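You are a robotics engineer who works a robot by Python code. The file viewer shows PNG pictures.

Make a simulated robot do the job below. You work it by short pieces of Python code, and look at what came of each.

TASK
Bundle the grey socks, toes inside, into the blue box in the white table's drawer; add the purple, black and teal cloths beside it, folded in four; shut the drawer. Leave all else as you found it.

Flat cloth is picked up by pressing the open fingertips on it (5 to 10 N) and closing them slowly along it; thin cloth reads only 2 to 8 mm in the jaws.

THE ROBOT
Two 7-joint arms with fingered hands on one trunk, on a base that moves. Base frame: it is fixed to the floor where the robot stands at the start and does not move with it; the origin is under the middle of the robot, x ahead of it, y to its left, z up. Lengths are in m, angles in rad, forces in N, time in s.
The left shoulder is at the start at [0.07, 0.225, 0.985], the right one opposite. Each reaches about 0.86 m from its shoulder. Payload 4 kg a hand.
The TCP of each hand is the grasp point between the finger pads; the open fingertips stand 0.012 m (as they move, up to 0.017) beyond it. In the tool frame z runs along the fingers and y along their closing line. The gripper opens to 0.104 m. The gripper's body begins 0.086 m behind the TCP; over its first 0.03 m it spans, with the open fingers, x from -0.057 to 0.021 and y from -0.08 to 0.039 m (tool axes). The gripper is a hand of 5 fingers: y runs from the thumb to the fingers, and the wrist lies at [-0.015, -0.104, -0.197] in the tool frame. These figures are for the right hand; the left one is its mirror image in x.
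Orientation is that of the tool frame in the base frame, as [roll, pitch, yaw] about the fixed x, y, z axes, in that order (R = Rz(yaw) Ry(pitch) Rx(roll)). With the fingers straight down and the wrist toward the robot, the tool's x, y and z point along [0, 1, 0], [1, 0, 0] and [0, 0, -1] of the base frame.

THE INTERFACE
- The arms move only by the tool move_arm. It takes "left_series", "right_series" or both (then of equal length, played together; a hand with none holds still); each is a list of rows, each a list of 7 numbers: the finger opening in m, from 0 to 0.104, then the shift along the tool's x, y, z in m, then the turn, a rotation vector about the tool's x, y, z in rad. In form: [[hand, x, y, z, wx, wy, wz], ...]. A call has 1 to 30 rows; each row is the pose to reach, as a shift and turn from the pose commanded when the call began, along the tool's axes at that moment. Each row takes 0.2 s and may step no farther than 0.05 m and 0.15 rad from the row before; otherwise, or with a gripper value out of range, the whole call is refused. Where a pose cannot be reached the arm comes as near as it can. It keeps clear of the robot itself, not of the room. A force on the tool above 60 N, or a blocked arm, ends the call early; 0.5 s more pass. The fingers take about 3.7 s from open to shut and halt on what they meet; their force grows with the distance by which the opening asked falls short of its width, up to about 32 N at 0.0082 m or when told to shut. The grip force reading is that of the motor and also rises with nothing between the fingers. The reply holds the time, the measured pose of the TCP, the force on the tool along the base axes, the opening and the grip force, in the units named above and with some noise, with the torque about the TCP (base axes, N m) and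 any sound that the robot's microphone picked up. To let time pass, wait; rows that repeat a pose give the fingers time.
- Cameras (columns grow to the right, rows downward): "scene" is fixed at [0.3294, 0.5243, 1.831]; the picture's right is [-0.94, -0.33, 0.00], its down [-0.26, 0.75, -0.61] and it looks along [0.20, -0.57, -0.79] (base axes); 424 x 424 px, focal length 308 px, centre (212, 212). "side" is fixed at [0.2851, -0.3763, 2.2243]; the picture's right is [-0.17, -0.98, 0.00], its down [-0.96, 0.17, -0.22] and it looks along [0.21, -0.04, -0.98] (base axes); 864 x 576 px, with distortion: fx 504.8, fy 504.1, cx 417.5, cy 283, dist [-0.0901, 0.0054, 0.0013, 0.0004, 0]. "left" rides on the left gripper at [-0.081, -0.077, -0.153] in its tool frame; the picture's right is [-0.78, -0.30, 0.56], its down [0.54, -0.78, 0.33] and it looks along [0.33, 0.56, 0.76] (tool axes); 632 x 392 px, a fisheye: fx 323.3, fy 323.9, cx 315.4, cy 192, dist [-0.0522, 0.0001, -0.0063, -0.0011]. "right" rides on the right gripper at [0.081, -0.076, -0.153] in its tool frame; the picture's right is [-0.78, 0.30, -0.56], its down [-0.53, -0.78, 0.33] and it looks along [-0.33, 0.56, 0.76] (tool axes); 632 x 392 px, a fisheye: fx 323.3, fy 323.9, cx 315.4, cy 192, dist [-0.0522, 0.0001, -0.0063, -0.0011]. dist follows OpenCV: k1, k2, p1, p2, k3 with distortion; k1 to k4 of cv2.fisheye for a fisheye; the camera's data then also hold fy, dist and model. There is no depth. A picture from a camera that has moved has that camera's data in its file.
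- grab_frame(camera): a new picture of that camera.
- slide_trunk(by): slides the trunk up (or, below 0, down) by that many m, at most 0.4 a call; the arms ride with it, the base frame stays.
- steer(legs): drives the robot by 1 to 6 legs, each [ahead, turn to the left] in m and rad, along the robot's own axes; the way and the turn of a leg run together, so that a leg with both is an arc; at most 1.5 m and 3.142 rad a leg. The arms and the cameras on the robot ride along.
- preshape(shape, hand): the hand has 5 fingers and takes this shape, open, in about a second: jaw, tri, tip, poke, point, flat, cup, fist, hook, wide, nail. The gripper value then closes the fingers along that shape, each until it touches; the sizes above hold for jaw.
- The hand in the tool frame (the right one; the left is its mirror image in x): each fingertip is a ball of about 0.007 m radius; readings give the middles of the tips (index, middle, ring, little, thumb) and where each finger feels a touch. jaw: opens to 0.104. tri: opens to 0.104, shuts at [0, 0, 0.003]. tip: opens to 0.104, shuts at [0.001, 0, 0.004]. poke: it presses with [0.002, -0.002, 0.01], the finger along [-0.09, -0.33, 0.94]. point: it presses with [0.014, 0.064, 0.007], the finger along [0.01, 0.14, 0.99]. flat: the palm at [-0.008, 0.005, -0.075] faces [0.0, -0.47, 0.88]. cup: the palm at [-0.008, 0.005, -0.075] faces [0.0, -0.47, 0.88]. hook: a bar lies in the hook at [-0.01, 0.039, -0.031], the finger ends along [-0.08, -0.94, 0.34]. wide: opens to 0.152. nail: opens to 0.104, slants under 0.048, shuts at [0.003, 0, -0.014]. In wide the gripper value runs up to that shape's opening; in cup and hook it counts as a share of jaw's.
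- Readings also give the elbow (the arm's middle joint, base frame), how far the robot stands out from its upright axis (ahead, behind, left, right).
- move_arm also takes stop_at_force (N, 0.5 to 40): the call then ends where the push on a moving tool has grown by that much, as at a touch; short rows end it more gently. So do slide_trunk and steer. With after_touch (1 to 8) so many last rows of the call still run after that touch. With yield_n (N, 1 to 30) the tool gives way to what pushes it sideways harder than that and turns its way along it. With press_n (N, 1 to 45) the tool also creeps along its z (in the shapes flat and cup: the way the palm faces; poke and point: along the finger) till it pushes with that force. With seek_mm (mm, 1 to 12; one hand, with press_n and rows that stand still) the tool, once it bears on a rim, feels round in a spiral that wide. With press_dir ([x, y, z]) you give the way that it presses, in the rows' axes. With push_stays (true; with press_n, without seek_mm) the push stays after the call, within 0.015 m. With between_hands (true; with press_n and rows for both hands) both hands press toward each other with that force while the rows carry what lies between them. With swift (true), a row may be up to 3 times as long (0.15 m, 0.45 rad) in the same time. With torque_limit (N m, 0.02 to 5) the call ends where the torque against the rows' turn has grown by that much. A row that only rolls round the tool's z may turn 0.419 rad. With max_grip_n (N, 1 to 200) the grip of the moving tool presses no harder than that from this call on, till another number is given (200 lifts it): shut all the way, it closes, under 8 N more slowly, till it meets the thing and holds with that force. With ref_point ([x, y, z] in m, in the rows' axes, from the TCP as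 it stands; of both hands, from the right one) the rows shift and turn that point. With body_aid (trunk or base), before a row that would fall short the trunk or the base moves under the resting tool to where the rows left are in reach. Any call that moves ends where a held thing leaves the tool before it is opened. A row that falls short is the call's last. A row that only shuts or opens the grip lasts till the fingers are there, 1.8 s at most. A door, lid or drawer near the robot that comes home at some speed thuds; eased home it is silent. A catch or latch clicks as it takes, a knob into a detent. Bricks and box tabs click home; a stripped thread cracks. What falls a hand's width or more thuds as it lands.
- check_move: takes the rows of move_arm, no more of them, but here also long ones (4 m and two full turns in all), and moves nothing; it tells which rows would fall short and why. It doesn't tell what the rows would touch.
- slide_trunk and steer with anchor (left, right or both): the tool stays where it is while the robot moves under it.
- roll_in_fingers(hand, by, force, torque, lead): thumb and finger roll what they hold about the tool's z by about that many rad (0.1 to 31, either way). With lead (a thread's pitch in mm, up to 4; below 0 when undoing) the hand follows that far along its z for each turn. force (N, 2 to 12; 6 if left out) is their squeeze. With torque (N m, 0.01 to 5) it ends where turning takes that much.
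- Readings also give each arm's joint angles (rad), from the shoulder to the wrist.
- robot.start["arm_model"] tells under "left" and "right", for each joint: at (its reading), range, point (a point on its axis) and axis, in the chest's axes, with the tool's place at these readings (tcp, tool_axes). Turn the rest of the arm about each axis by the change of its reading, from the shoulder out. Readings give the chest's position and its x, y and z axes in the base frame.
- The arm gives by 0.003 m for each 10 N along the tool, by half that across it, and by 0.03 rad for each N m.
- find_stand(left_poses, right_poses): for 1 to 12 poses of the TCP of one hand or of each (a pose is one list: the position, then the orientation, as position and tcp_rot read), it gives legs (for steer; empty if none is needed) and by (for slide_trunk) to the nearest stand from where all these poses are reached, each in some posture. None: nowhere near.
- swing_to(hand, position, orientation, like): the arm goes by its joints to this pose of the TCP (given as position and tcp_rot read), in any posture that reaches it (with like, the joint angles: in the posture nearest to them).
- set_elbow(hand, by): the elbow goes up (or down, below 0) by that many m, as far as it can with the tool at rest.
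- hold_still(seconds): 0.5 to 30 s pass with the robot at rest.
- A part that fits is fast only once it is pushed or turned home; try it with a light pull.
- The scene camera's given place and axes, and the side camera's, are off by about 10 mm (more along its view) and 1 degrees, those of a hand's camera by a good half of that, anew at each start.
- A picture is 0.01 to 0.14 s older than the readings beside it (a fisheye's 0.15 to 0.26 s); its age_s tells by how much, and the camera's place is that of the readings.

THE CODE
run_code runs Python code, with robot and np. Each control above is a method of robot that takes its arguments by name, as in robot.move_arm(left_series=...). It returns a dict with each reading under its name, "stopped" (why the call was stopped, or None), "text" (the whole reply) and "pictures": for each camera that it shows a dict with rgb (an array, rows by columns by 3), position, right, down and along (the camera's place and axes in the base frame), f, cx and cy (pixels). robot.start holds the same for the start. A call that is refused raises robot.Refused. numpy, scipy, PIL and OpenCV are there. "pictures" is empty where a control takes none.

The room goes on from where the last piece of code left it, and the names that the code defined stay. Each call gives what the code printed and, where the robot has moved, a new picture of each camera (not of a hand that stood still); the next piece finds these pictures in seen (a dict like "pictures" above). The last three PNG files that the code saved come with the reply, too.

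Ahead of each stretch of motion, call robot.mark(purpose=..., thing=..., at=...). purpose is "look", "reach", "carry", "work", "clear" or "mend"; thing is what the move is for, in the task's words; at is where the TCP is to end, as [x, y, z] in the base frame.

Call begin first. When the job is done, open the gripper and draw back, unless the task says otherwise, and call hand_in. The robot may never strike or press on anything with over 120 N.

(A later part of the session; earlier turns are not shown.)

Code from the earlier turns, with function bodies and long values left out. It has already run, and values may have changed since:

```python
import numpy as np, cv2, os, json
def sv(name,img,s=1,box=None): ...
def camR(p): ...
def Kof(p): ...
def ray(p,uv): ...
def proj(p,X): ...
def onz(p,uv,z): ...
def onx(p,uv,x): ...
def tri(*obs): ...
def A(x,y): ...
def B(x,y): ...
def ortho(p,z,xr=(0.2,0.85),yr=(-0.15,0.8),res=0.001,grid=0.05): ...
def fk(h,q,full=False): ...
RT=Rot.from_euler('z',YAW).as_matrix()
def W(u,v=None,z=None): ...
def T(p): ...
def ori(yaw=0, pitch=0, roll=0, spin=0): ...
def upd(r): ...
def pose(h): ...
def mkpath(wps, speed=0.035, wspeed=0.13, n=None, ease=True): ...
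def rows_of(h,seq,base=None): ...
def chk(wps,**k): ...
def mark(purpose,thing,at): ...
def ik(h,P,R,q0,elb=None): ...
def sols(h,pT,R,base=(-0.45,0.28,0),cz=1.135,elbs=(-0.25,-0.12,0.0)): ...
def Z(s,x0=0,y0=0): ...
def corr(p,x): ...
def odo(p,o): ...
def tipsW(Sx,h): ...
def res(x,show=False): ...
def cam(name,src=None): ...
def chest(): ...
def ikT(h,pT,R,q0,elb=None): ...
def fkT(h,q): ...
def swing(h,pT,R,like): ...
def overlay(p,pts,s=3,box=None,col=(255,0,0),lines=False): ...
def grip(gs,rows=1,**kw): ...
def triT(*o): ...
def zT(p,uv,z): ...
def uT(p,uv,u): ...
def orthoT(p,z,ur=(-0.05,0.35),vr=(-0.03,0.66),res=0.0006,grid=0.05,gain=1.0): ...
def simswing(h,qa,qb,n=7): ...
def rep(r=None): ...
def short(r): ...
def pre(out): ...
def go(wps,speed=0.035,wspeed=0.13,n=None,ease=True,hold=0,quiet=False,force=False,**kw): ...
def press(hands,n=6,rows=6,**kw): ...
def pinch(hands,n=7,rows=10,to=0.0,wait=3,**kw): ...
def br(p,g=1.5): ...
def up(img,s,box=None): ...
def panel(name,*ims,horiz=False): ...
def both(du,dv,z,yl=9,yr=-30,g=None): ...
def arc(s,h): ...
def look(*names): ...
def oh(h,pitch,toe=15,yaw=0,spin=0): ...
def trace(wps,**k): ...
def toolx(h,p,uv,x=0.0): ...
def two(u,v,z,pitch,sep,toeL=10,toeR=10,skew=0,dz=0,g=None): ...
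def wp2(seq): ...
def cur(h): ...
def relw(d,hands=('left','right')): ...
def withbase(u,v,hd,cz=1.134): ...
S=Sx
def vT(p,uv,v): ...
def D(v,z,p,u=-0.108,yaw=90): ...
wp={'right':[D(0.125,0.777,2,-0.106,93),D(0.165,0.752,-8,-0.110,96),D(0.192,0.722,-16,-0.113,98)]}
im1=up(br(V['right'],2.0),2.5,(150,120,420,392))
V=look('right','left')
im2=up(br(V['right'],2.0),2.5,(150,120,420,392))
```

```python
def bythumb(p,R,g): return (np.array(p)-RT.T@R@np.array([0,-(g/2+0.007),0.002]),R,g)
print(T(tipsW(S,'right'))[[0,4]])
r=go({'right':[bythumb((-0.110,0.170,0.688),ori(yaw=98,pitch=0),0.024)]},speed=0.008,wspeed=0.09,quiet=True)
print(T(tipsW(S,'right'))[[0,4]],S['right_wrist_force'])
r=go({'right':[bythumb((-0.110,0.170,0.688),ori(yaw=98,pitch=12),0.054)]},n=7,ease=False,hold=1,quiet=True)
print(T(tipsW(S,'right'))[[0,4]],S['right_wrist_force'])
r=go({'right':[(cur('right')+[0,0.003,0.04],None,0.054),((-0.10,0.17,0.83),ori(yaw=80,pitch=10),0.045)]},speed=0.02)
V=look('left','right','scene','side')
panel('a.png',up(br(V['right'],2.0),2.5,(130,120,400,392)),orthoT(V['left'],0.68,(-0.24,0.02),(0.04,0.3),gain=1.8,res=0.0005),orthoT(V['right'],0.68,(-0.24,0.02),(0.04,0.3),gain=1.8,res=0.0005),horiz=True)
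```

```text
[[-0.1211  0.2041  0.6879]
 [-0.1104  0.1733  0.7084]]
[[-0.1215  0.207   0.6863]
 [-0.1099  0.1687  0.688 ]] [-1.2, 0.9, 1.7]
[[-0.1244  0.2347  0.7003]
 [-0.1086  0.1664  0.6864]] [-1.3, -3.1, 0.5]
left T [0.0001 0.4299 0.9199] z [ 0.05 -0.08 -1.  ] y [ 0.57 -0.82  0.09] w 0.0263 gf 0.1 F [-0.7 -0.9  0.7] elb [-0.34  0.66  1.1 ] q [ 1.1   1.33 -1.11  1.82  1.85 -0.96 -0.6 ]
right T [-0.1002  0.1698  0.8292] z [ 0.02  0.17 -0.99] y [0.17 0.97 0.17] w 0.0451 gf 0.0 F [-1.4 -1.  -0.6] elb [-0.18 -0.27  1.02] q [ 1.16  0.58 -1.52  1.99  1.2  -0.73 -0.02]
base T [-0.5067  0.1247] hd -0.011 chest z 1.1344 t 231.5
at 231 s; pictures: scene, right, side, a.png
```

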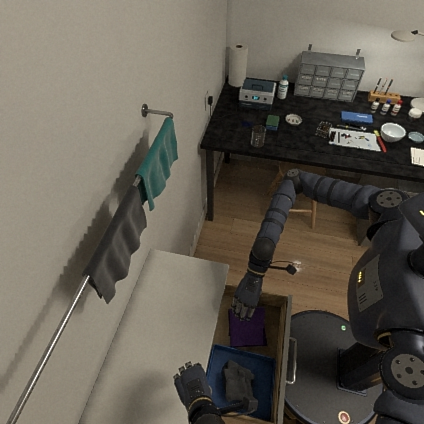

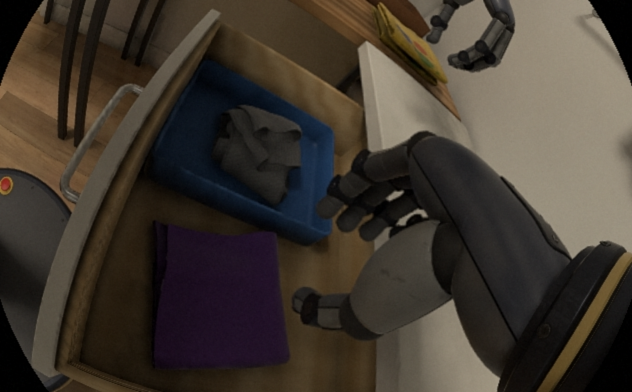

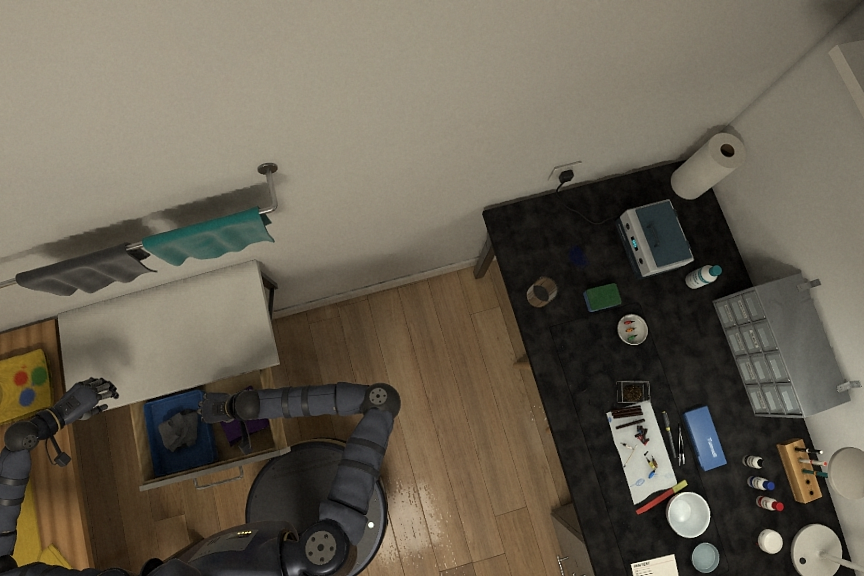

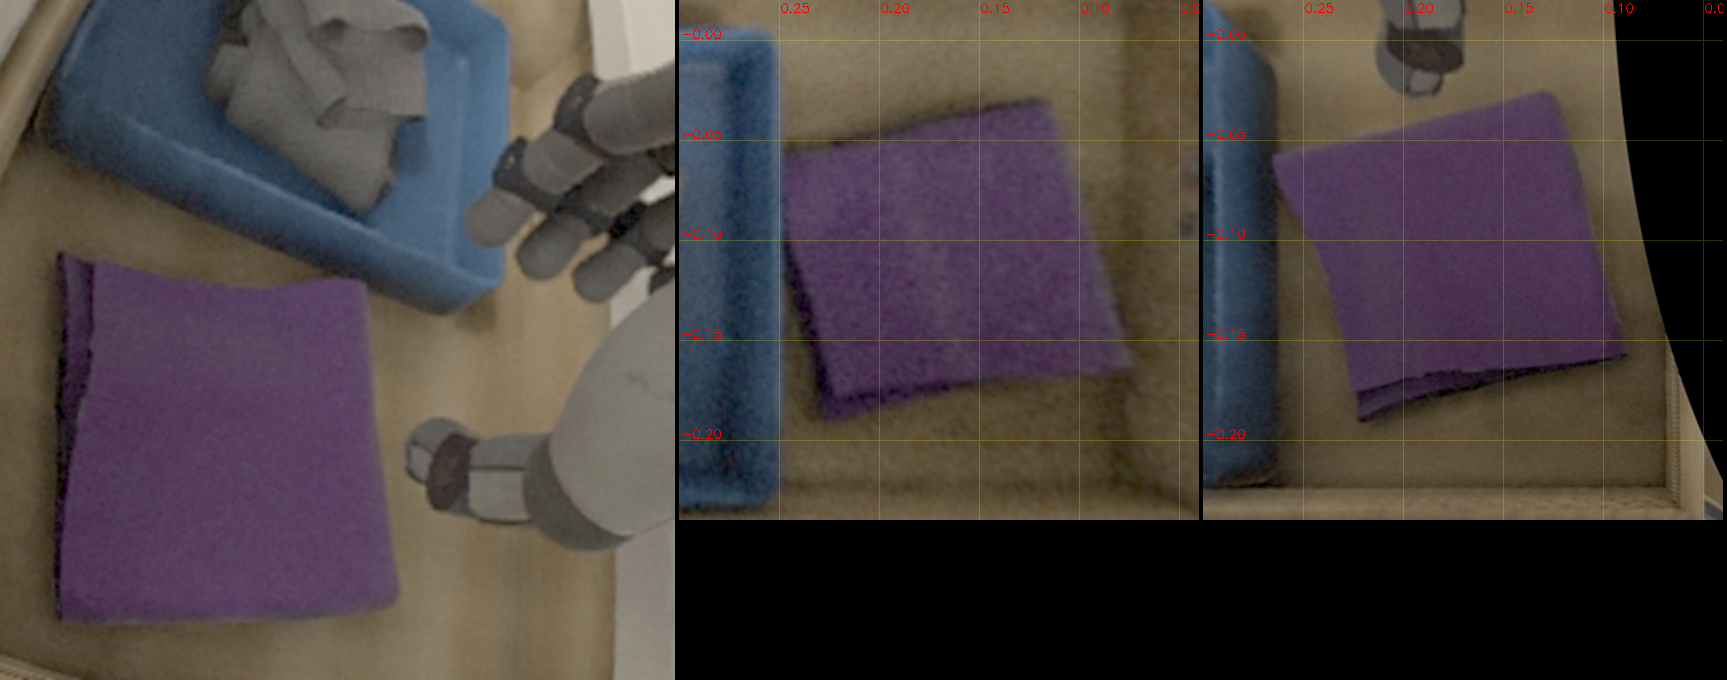

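```python
def avg(name,n=6):
    ps=[look(name)[name] for i in range(n)]
    p=dict(ps[-1]);p['rgb']=np.mean([q['rgb'].astype(float) for q in ps],0).astype(np.float32);return p
La=avg('left',8);Ra=avg('right',5)
panel('a.png',up(br(La,2.2),6,(450,60,600,180)),up(br(Ra,2.4),5,(135,205,305,385)),horiz=True)
print(S['t'])
```

```text
231.5
at 231 s; pictures: a.png
```

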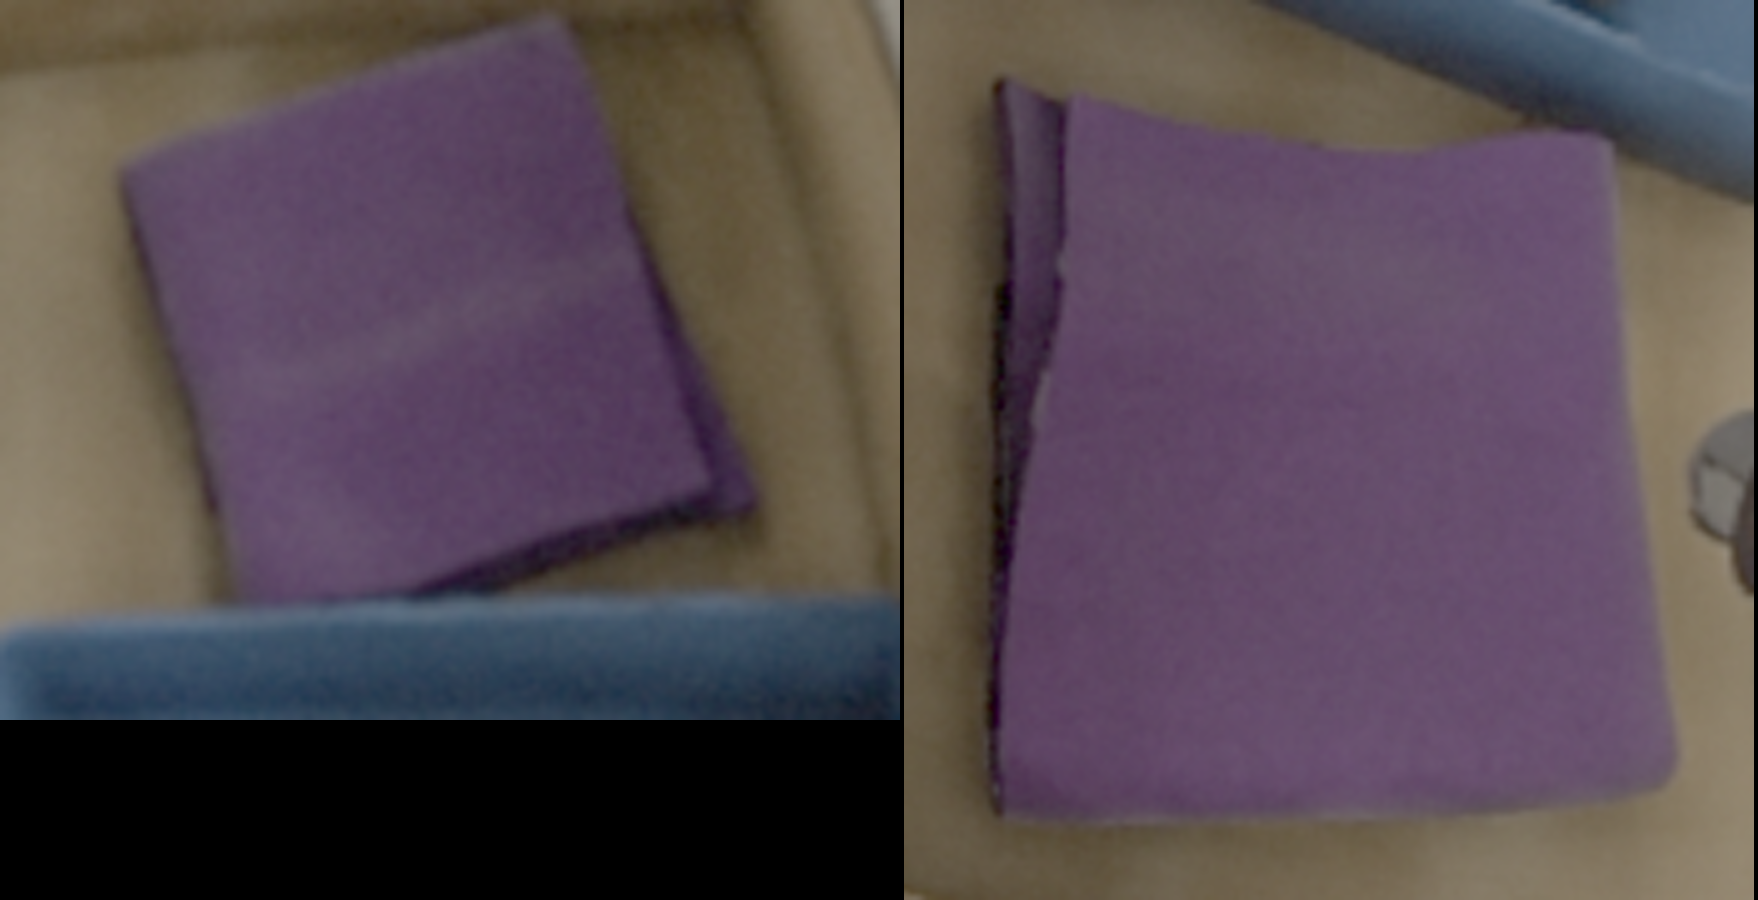

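```python
zr=Z(5,135,205);zl=Z(6,450,60)
for nm,pl,pr in (('top near',zl(710,490),zr(1070-904,97)),('inner near',zl(757,510),zr(1003-904,79)),('fold near',zl(555,15),zr(998-904,812)),('fold far',zl(125,175),zr(1668-904,778))):
    print(nm,triT((La,pl),(Ra,pr)))
print(zT(Ra,[zr(x-904,y) for x,y in ((1200,133),(1380,152),(1500,137),(1610,145))],0.682))
print(zT(La,[zl(x,y) for x,y in ((420,590),(520,552),(620,518))],0.682),zT(La,[zl(212,512)],0.672))
```

```text
top near (array([-0.1764,  0.2239,  0.682 ]), [0.0007, 0.0007])
inner near (array([-0.1898,  0.225 ,  0.675 ]), [0.0005, 0.0005])
fold near (array([-0.1601,  0.0887,  0.6939]), [0.0008, 0.0008])
fold far (array([-0.0317,  0.1251,  0.686 ]), [0.0008, 0.0008])
[[-0.1486  0.2278  0.682 ]
 [-0.1109  0.2396  0.682 ]
 [-0.0852  0.2542  0.682 ]
 [-0.0586  0.2631  0.682 ]]
[[-0.1018  0.247   0.682 ]
 [-0.1267  0.2384  0.682 ]
 [-0.1527  0.2306  0.682 ]] [[-0.0502  0.219   0.672 ]]
at 231 s; pictures: none, as the robot has not moved
```

```python
mark('mend','second fold of the purple cloth',(-0.102,0.232,0.688))
wp={'right':[((-0.10,0.21,0.775),oh('right',4,0,yaw=42),0.038),((-0.102,0.230,0.725),oh('right',0,-4,yaw=20),0.036),((-0.102,0.232,0.697),oh('right',0,-5,yaw=18),0.036)]}
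r=go(wp,speed=0.018,wspeed=0.11,quiet=True)
r=press(['right'],5,8)
V=look('left','right')
panel('a.png',up(br(V['left'],2.2),5,(450,60,600,200)),up(br(V['right'],2.2),2.5,(150,110,420,392)),horiz=True)
print(T(tipsW(S,'right')))
```

```text
left T [0.0001 0.4299 0.9199] z [ 0.05 -0.08 -1.  ] y [ 0.57 -0.82  0.09] w 0.0263 gf 0.1 F [-0.9 -0.  -0.1] elb [-0.34  0.66  1.1 ] q [ 1.1   1.33 -1.11  1.82  1.85 -0.96 -0.6 ]
right T [-0.1008  0.2332  0.6917] z [ 0.03 -0.08 -1.  ] y [0.95 0.31 0.  ] w 0.0366 gf 0.1 F [-0.5 -1.   1.6] elb [-0.22 -0.11  0.89] q [ 0.73  0.08 -1.53  1.68  0.1  -1.47  1.22]
base T [-0.5067  0.1247] hd -0.011 chest z 1.134 t 236.3
[[-0.0785  0.2461  0.6868]
 [-0.0724  0.2305  0.6886]
 [-0.0672  0.2167  0.6947]
 [-0.0611  0.2031  0.7074]
 [-0.125   0.2244  0.6883]]
at 236 s; pictures: scene, right, side, a.png
```

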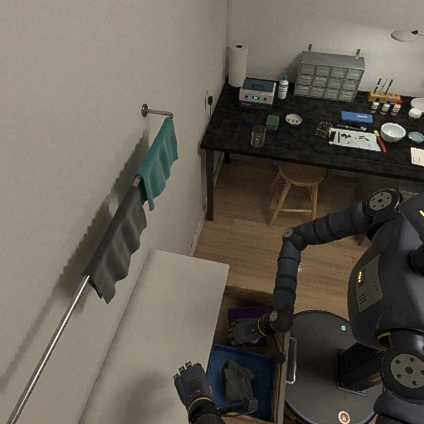

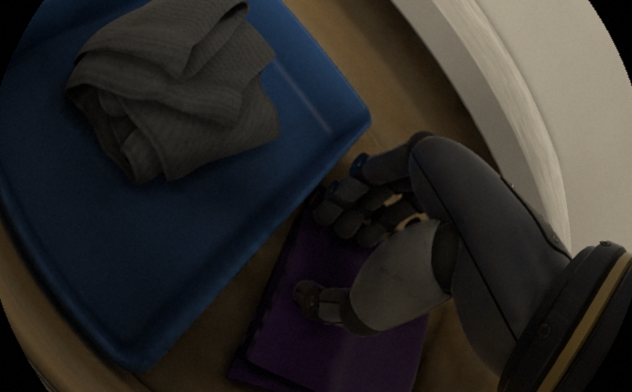

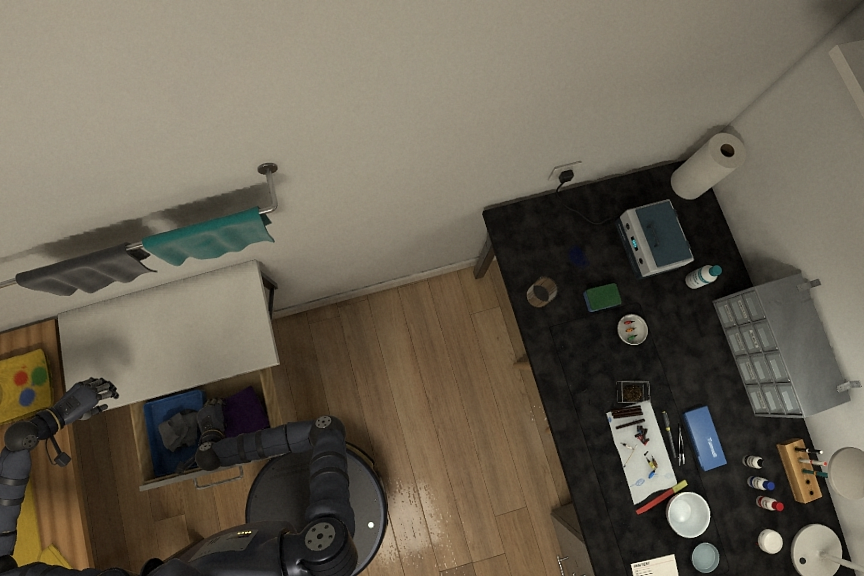

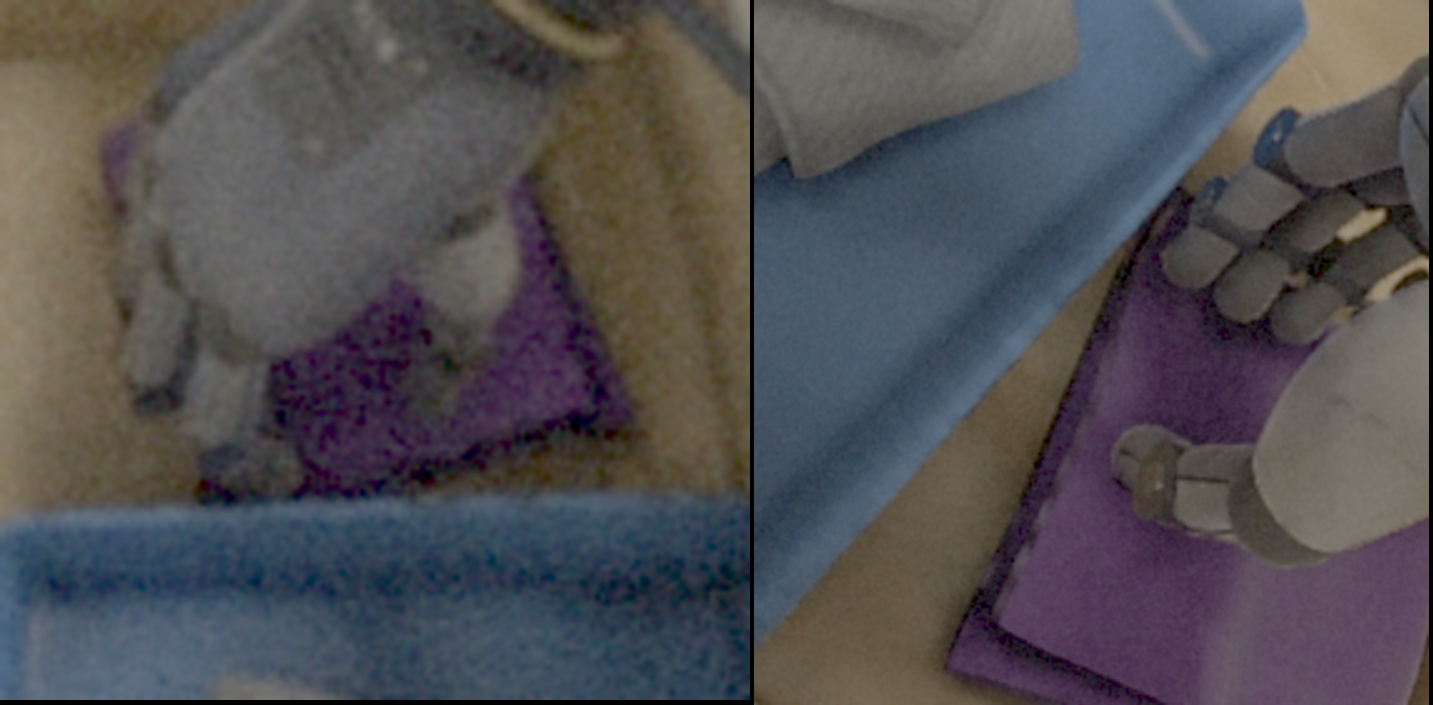

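```python
HS=V
r=pinch(['right'],7,9,wait=6)
pg=cur('right');print(S['right_fingertips'])
r=go({'right':[(pg+[0,-0.004,0.035],oh('right',0,2,yaw=17))]},speed=0.012)
V=look('left','right')
panel('a.png',up(br(V['left'],2.2),5,(450,60,600,200)),up(br(V['right'],2.2),2.5,(150,110,420,392)),horiz=True)
```

```text
left T [-0.0005  0.4303  0.9201] z [ 0.05 -0.08 -1.  ] y [ 0.57 -0.82  0.09] w 0.0263 gf 0.1 F [-0.9 -0.  -0.2] elb [-0.34  0.67  1.1 ] q [ 1.1   1.33 -1.11  1.82  1.86 -0.96 -0.6 ]
right T [-0.0999  0.2327  0.6823] z [ 0.04 -0.08 -1.  ] y [0.95 0.31 0.01] w 0.0078 gf 31.5 F [ 0.9 -0.2  7.4] elb [-0.23 -0.11  0.88] q [ 0.71  0.08 -1.53  1.66  0.07 -1.45  1.23]
base T [-0.5067  0.1247] hd -0.011 chest z 1.134 t 241.8
[[0.003, 0.012, 0.0036], [-0.0098, 0.0111, 0.0028], [-0.0286, 0.0084, 0.0003], [-0.0416, 0.0092, -0.0126], [-0.0013, -0.0057, 0.0006]]
left T [-0.0001  0.4298  0.9199] z [ 0.05 -0.08 -1.  ] y [ 0.57 -0.82  0.09] w 0.0263 gf 0.0 F [-0.3 -0.1 -0.4] elb [-0.34  0.66  1.1 ] q [ 1.1   1.33 -1.11  1.82  1.85 -0.96 -0.6 ]
right T [-0.1002  0.2275  0.7143] z [-0.02  0.03 -1.  ] y [ 0.96  0.3  -0.01] w 0.003 gf 31.7 F [-0.9 -0.6 -1.9] elb [-0.23 -0.13  0.89] q [ 0.72  0.15 -1.45  1.78  0.15 -1.44  1.22]
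base T [-0.5067  0.1247] hd -0.011 chest z 1.134 t 243.4
at 243 s; pictures: scene, right, side, a.png
```

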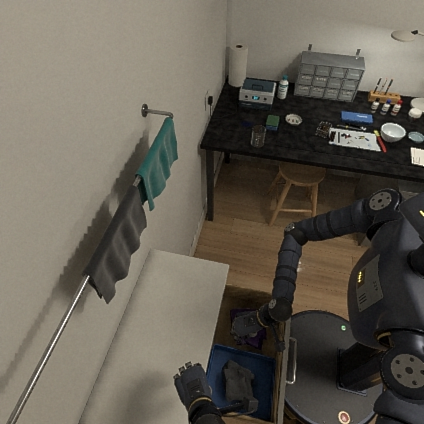

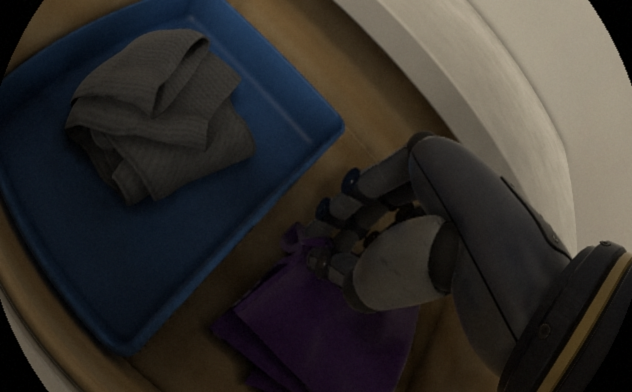

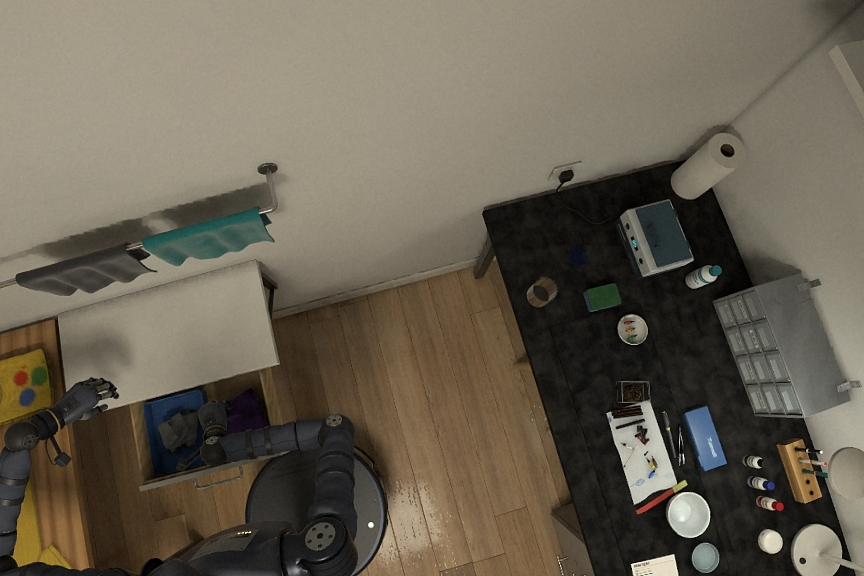

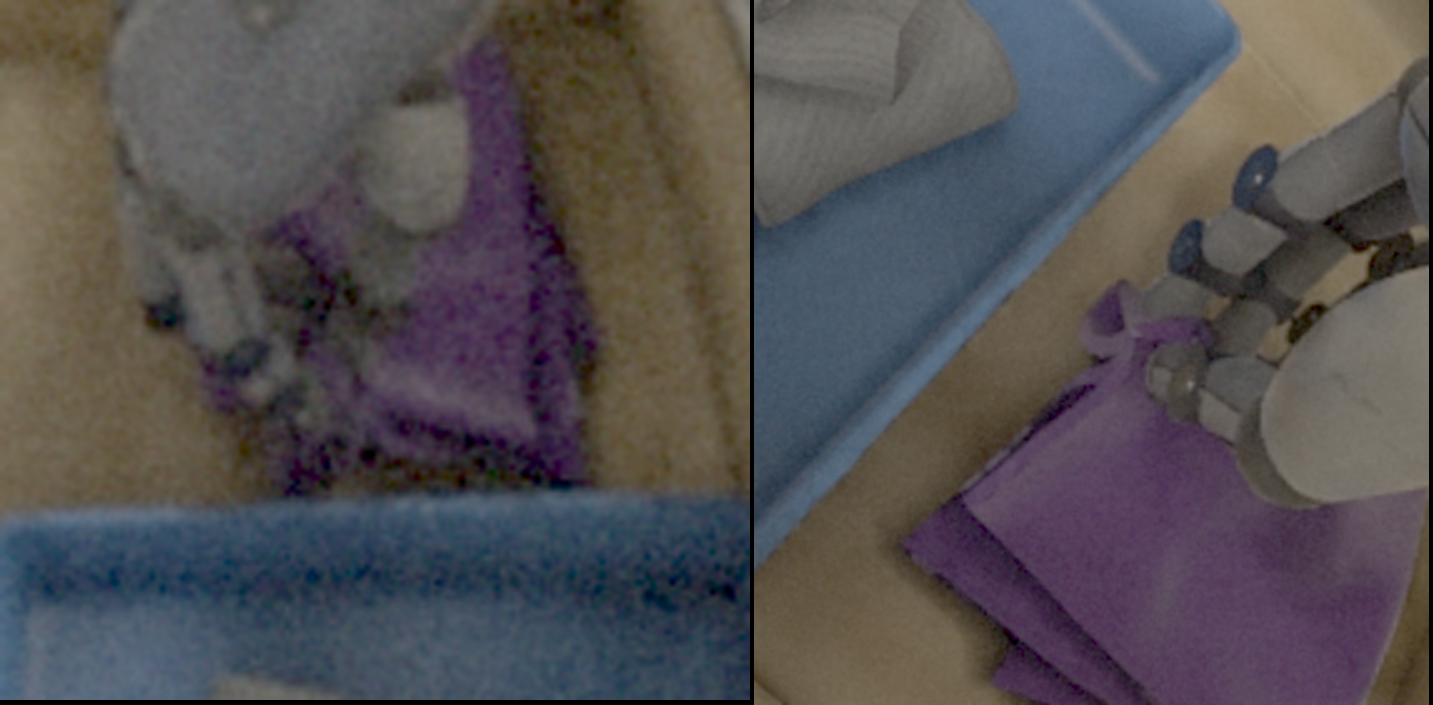

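```python
V=look('left','right','scene','side')
print(cur('right'),cur('left'))
panel('a.png',br(V['left'],0.7),br(V['right'],0.7),horiz=False)
```

```text
[-0.1002  0.2275  0.7143] [-0.0001  0.4298  0.9199]
at 243 s; pictures: a.png
```

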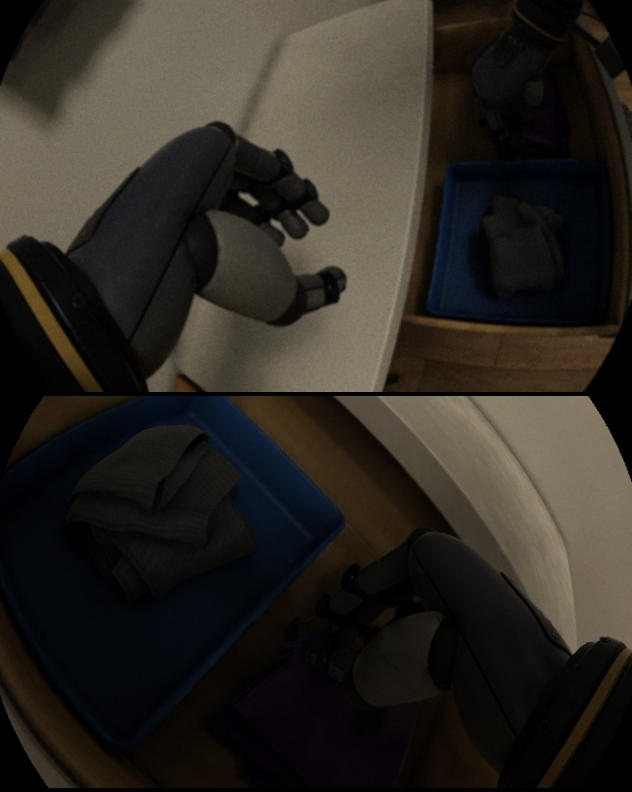

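```python
A={n:avg(n,4) for n in ['left','right','scene','side']}
panel('a.png',up(br(A['left'],2.0),4,(420,20,632,220)),up(br(A['right'],2.0),2.6,(150,130,480,392)),horiz=False)
panel('b.png',br(A['scene'],1.5),br(A['side'],1.5),horiz=True)
print(np.round(oh('right',0,2,yaw=17),3))
print(np.round(oh('right',0,35,yaw=17),3))
print(np.round(ori(yaw=90,pitch=20),3))
print([np.round(T(t),4) for t in tipsW(S,'right')])
```

```text
[[-0.381  0.925 -0.013]
 [ 0.924  0.381  0.032]
 [ 0.035  0.    -0.999]]
[[-0.312  0.925 -0.218]
 [ 0.757  0.381  0.53 ]
 [ 0.574  0.    -0.819]]
[[-0.996 -0.088 -0.032]
 [-0.094  0.936  0.341]
 [ 0.     0.342 -0.94 ]]
[array([-0.0922,  0.2375,  0.7098]), array([-0.0881,  0.2196,  0.7098]), array([-0.0889,  0.2033,  0.712 ]), array([-0.0823,  0.1898,  0.7243]), array([-0.1044,  0.2269,  0.7133])]
at 243 s; pictures: a.png, b.png
```

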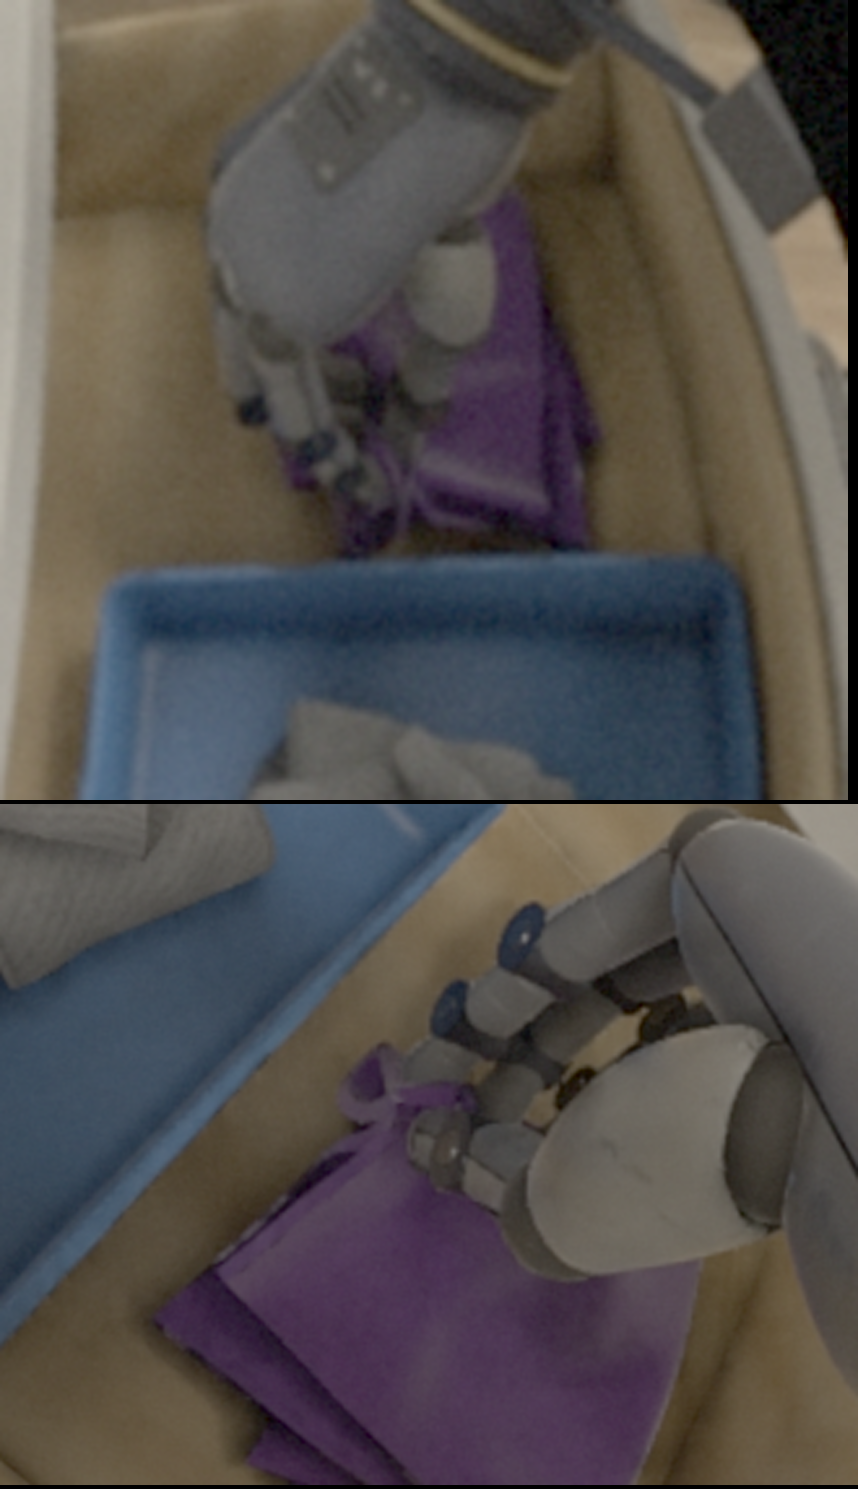

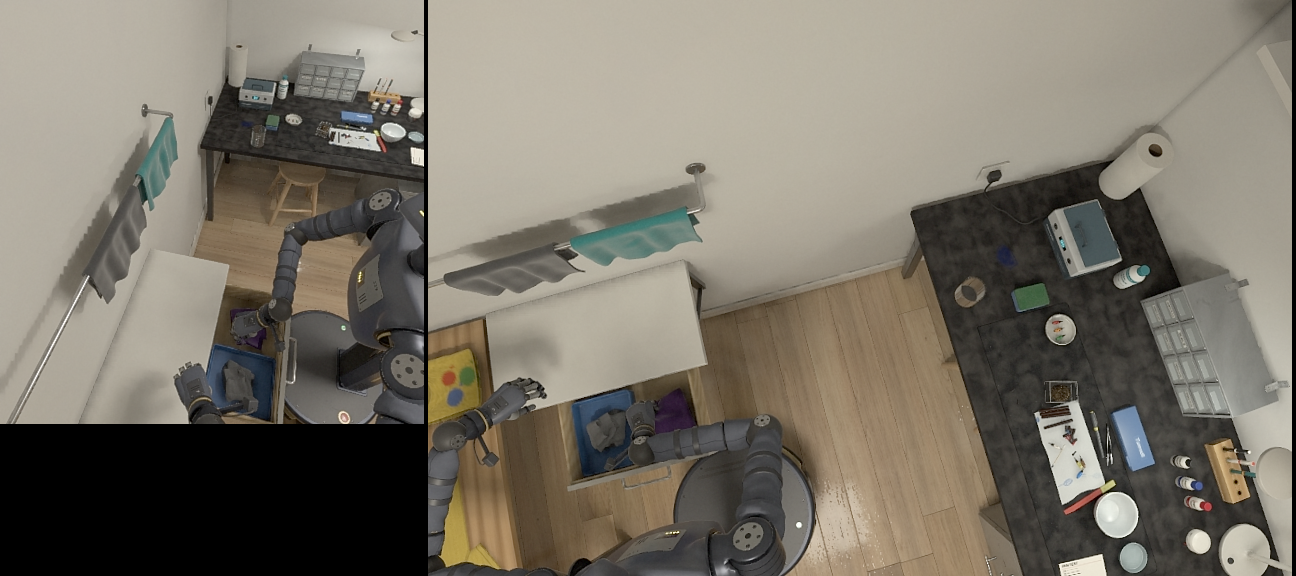

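```python
mark('mend','purple cloth',(-0.099,0.198,0.69))
wp={'right':[((-0.099,0.195,0.748),oh('right',0,10,yaw=15),0),((-0.097,0.15,0.775),oh('right',0,19,yaw=12),0),((-0.094,0.11,0.786),oh('right',0,26,yaw=10),0)]}
r=go(wp,speed=0.02); short(r)
A={n:avg(n,3) for n in ['left','right']}
panel('a.png',up(br(A['left'],2.0),4,(420,0,632,200)),up(br(A['right'],2.0),2.2,(100,100,480,392)),horiz=False)
```

```text
left T [-0.0003  0.4297  0.9195] z [ 0.05 -0.08 -1.  ] y [ 0.57 -0.82  0.09] w 0.0263 gf 0.0 F [-1.6 -0.7 -0.4] elb [-0.34  0.67  1.1 ] q [ 1.1   1.33 -1.11  1.82  1.85 -0.96 -0.6 ]
right T [-0.0947  0.11    0.7866] z [-0.07  0.43 -0.9 ] y [0.98 0.17 0.  ] w 0.0026 gf 32.0 F [-0.7 -0.6  0. ] elb [-0.29 -0.3   0.92] q [ 0.61  0.68 -1.17  2.19  0.39 -1.09  1.33]
base T [-0.5067  0.1247] hd -0.011 chest z 1.1339 t 245.6
at 246 s; pictures: scene, right, side, a.png
```

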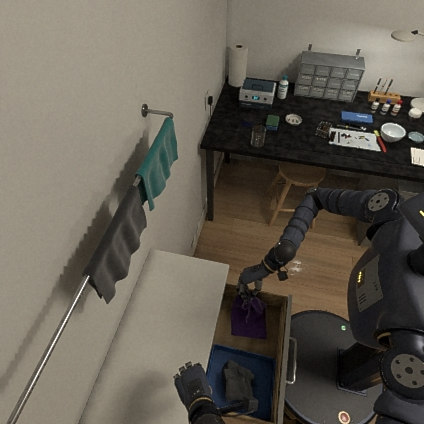

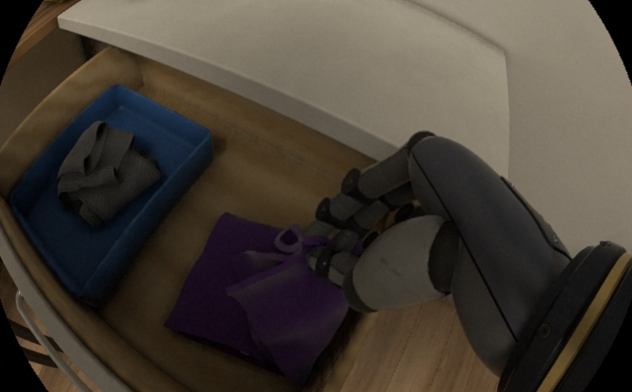

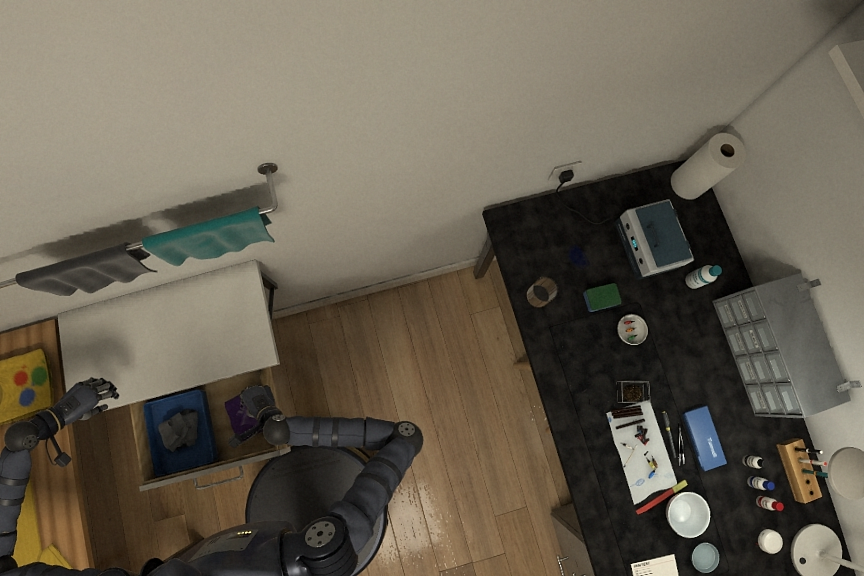

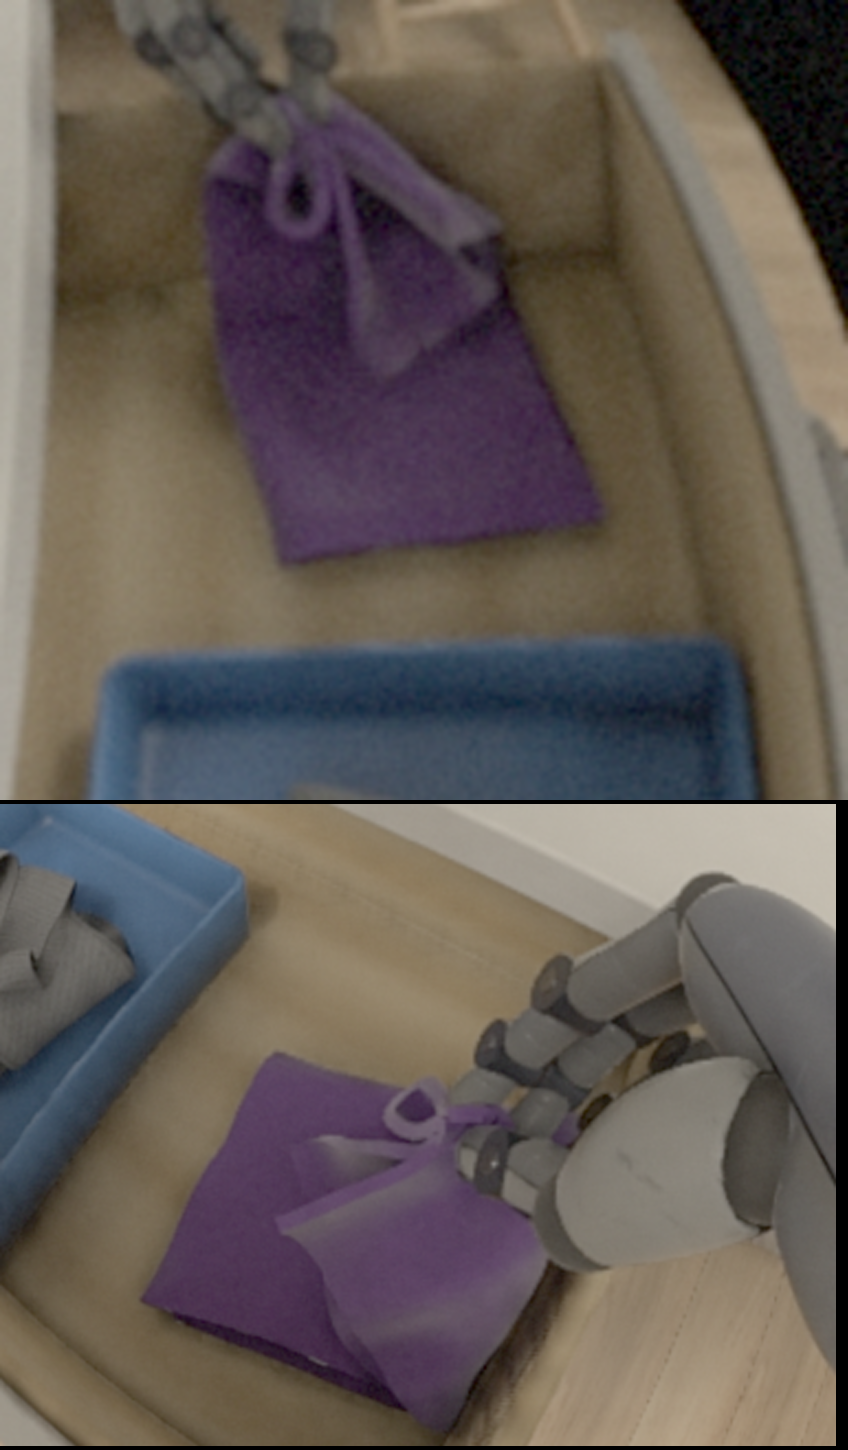

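```python
L,Rr=A['left'],A['right']
print('inner',triT((L,(512.5,93.75)),(Rr,(234,252.7))))
print('inner b',triT((L,(512.5,93.75)),(Rr,(238,280))))
print('outer',triT((L,(545,57.5)),(Rr,(226.4,289))))
print('bottom near',triT((L,(420+602/4,520/4)),(Rr,(100+143/2.2,100+(1300-804)/2.2))))
print('bottom far',triT((L,(420+282/4,562/4)),(Rr,(100+277/2.2,100+(1053-804)/2.2))))
print('far top corner?',triT((L,(420+208/4,180/4)),(Rr,(100+575/2.2,100+(1130-804)/2.2))))
panel('a.png',up(br(A['left'],2.0),7,(455,5,585,150)),horiz=False)
panel('b.png',up(br(A['right'],2.0),4.5,(150,190,380,392)),horiz=False)
panel('c.png',up(br(avg('scene',6),1.6),9,(210,265,290,350)),up(br(avg('side',6),1.6),9,(210,375,300,460)),horiz=True)
```

```text
inner (array([-0.102 ,  0.1716,  0.7197]), [0.0004, 0.0004])
inner b (array([-0.1084,  0.1594,  0.7026]), [0.0075, 0.0075])
outer (array([-0.1485,  0.1518,  0.7674]), [0.0096, 0.0096])
bottom near (array([-0.1857,  0.2001,  0.6718]), [0.0007, 0.0007])
bottom far (array([-0.0592,  0.2142,  0.6749]), [0.0004, 0.0004])
far top corner? (array([-0.053 ,  0.0861,  0.7382]), [0.0014, 0.0014])
at 246 s; pictures: a.png, b.png, c.png
```

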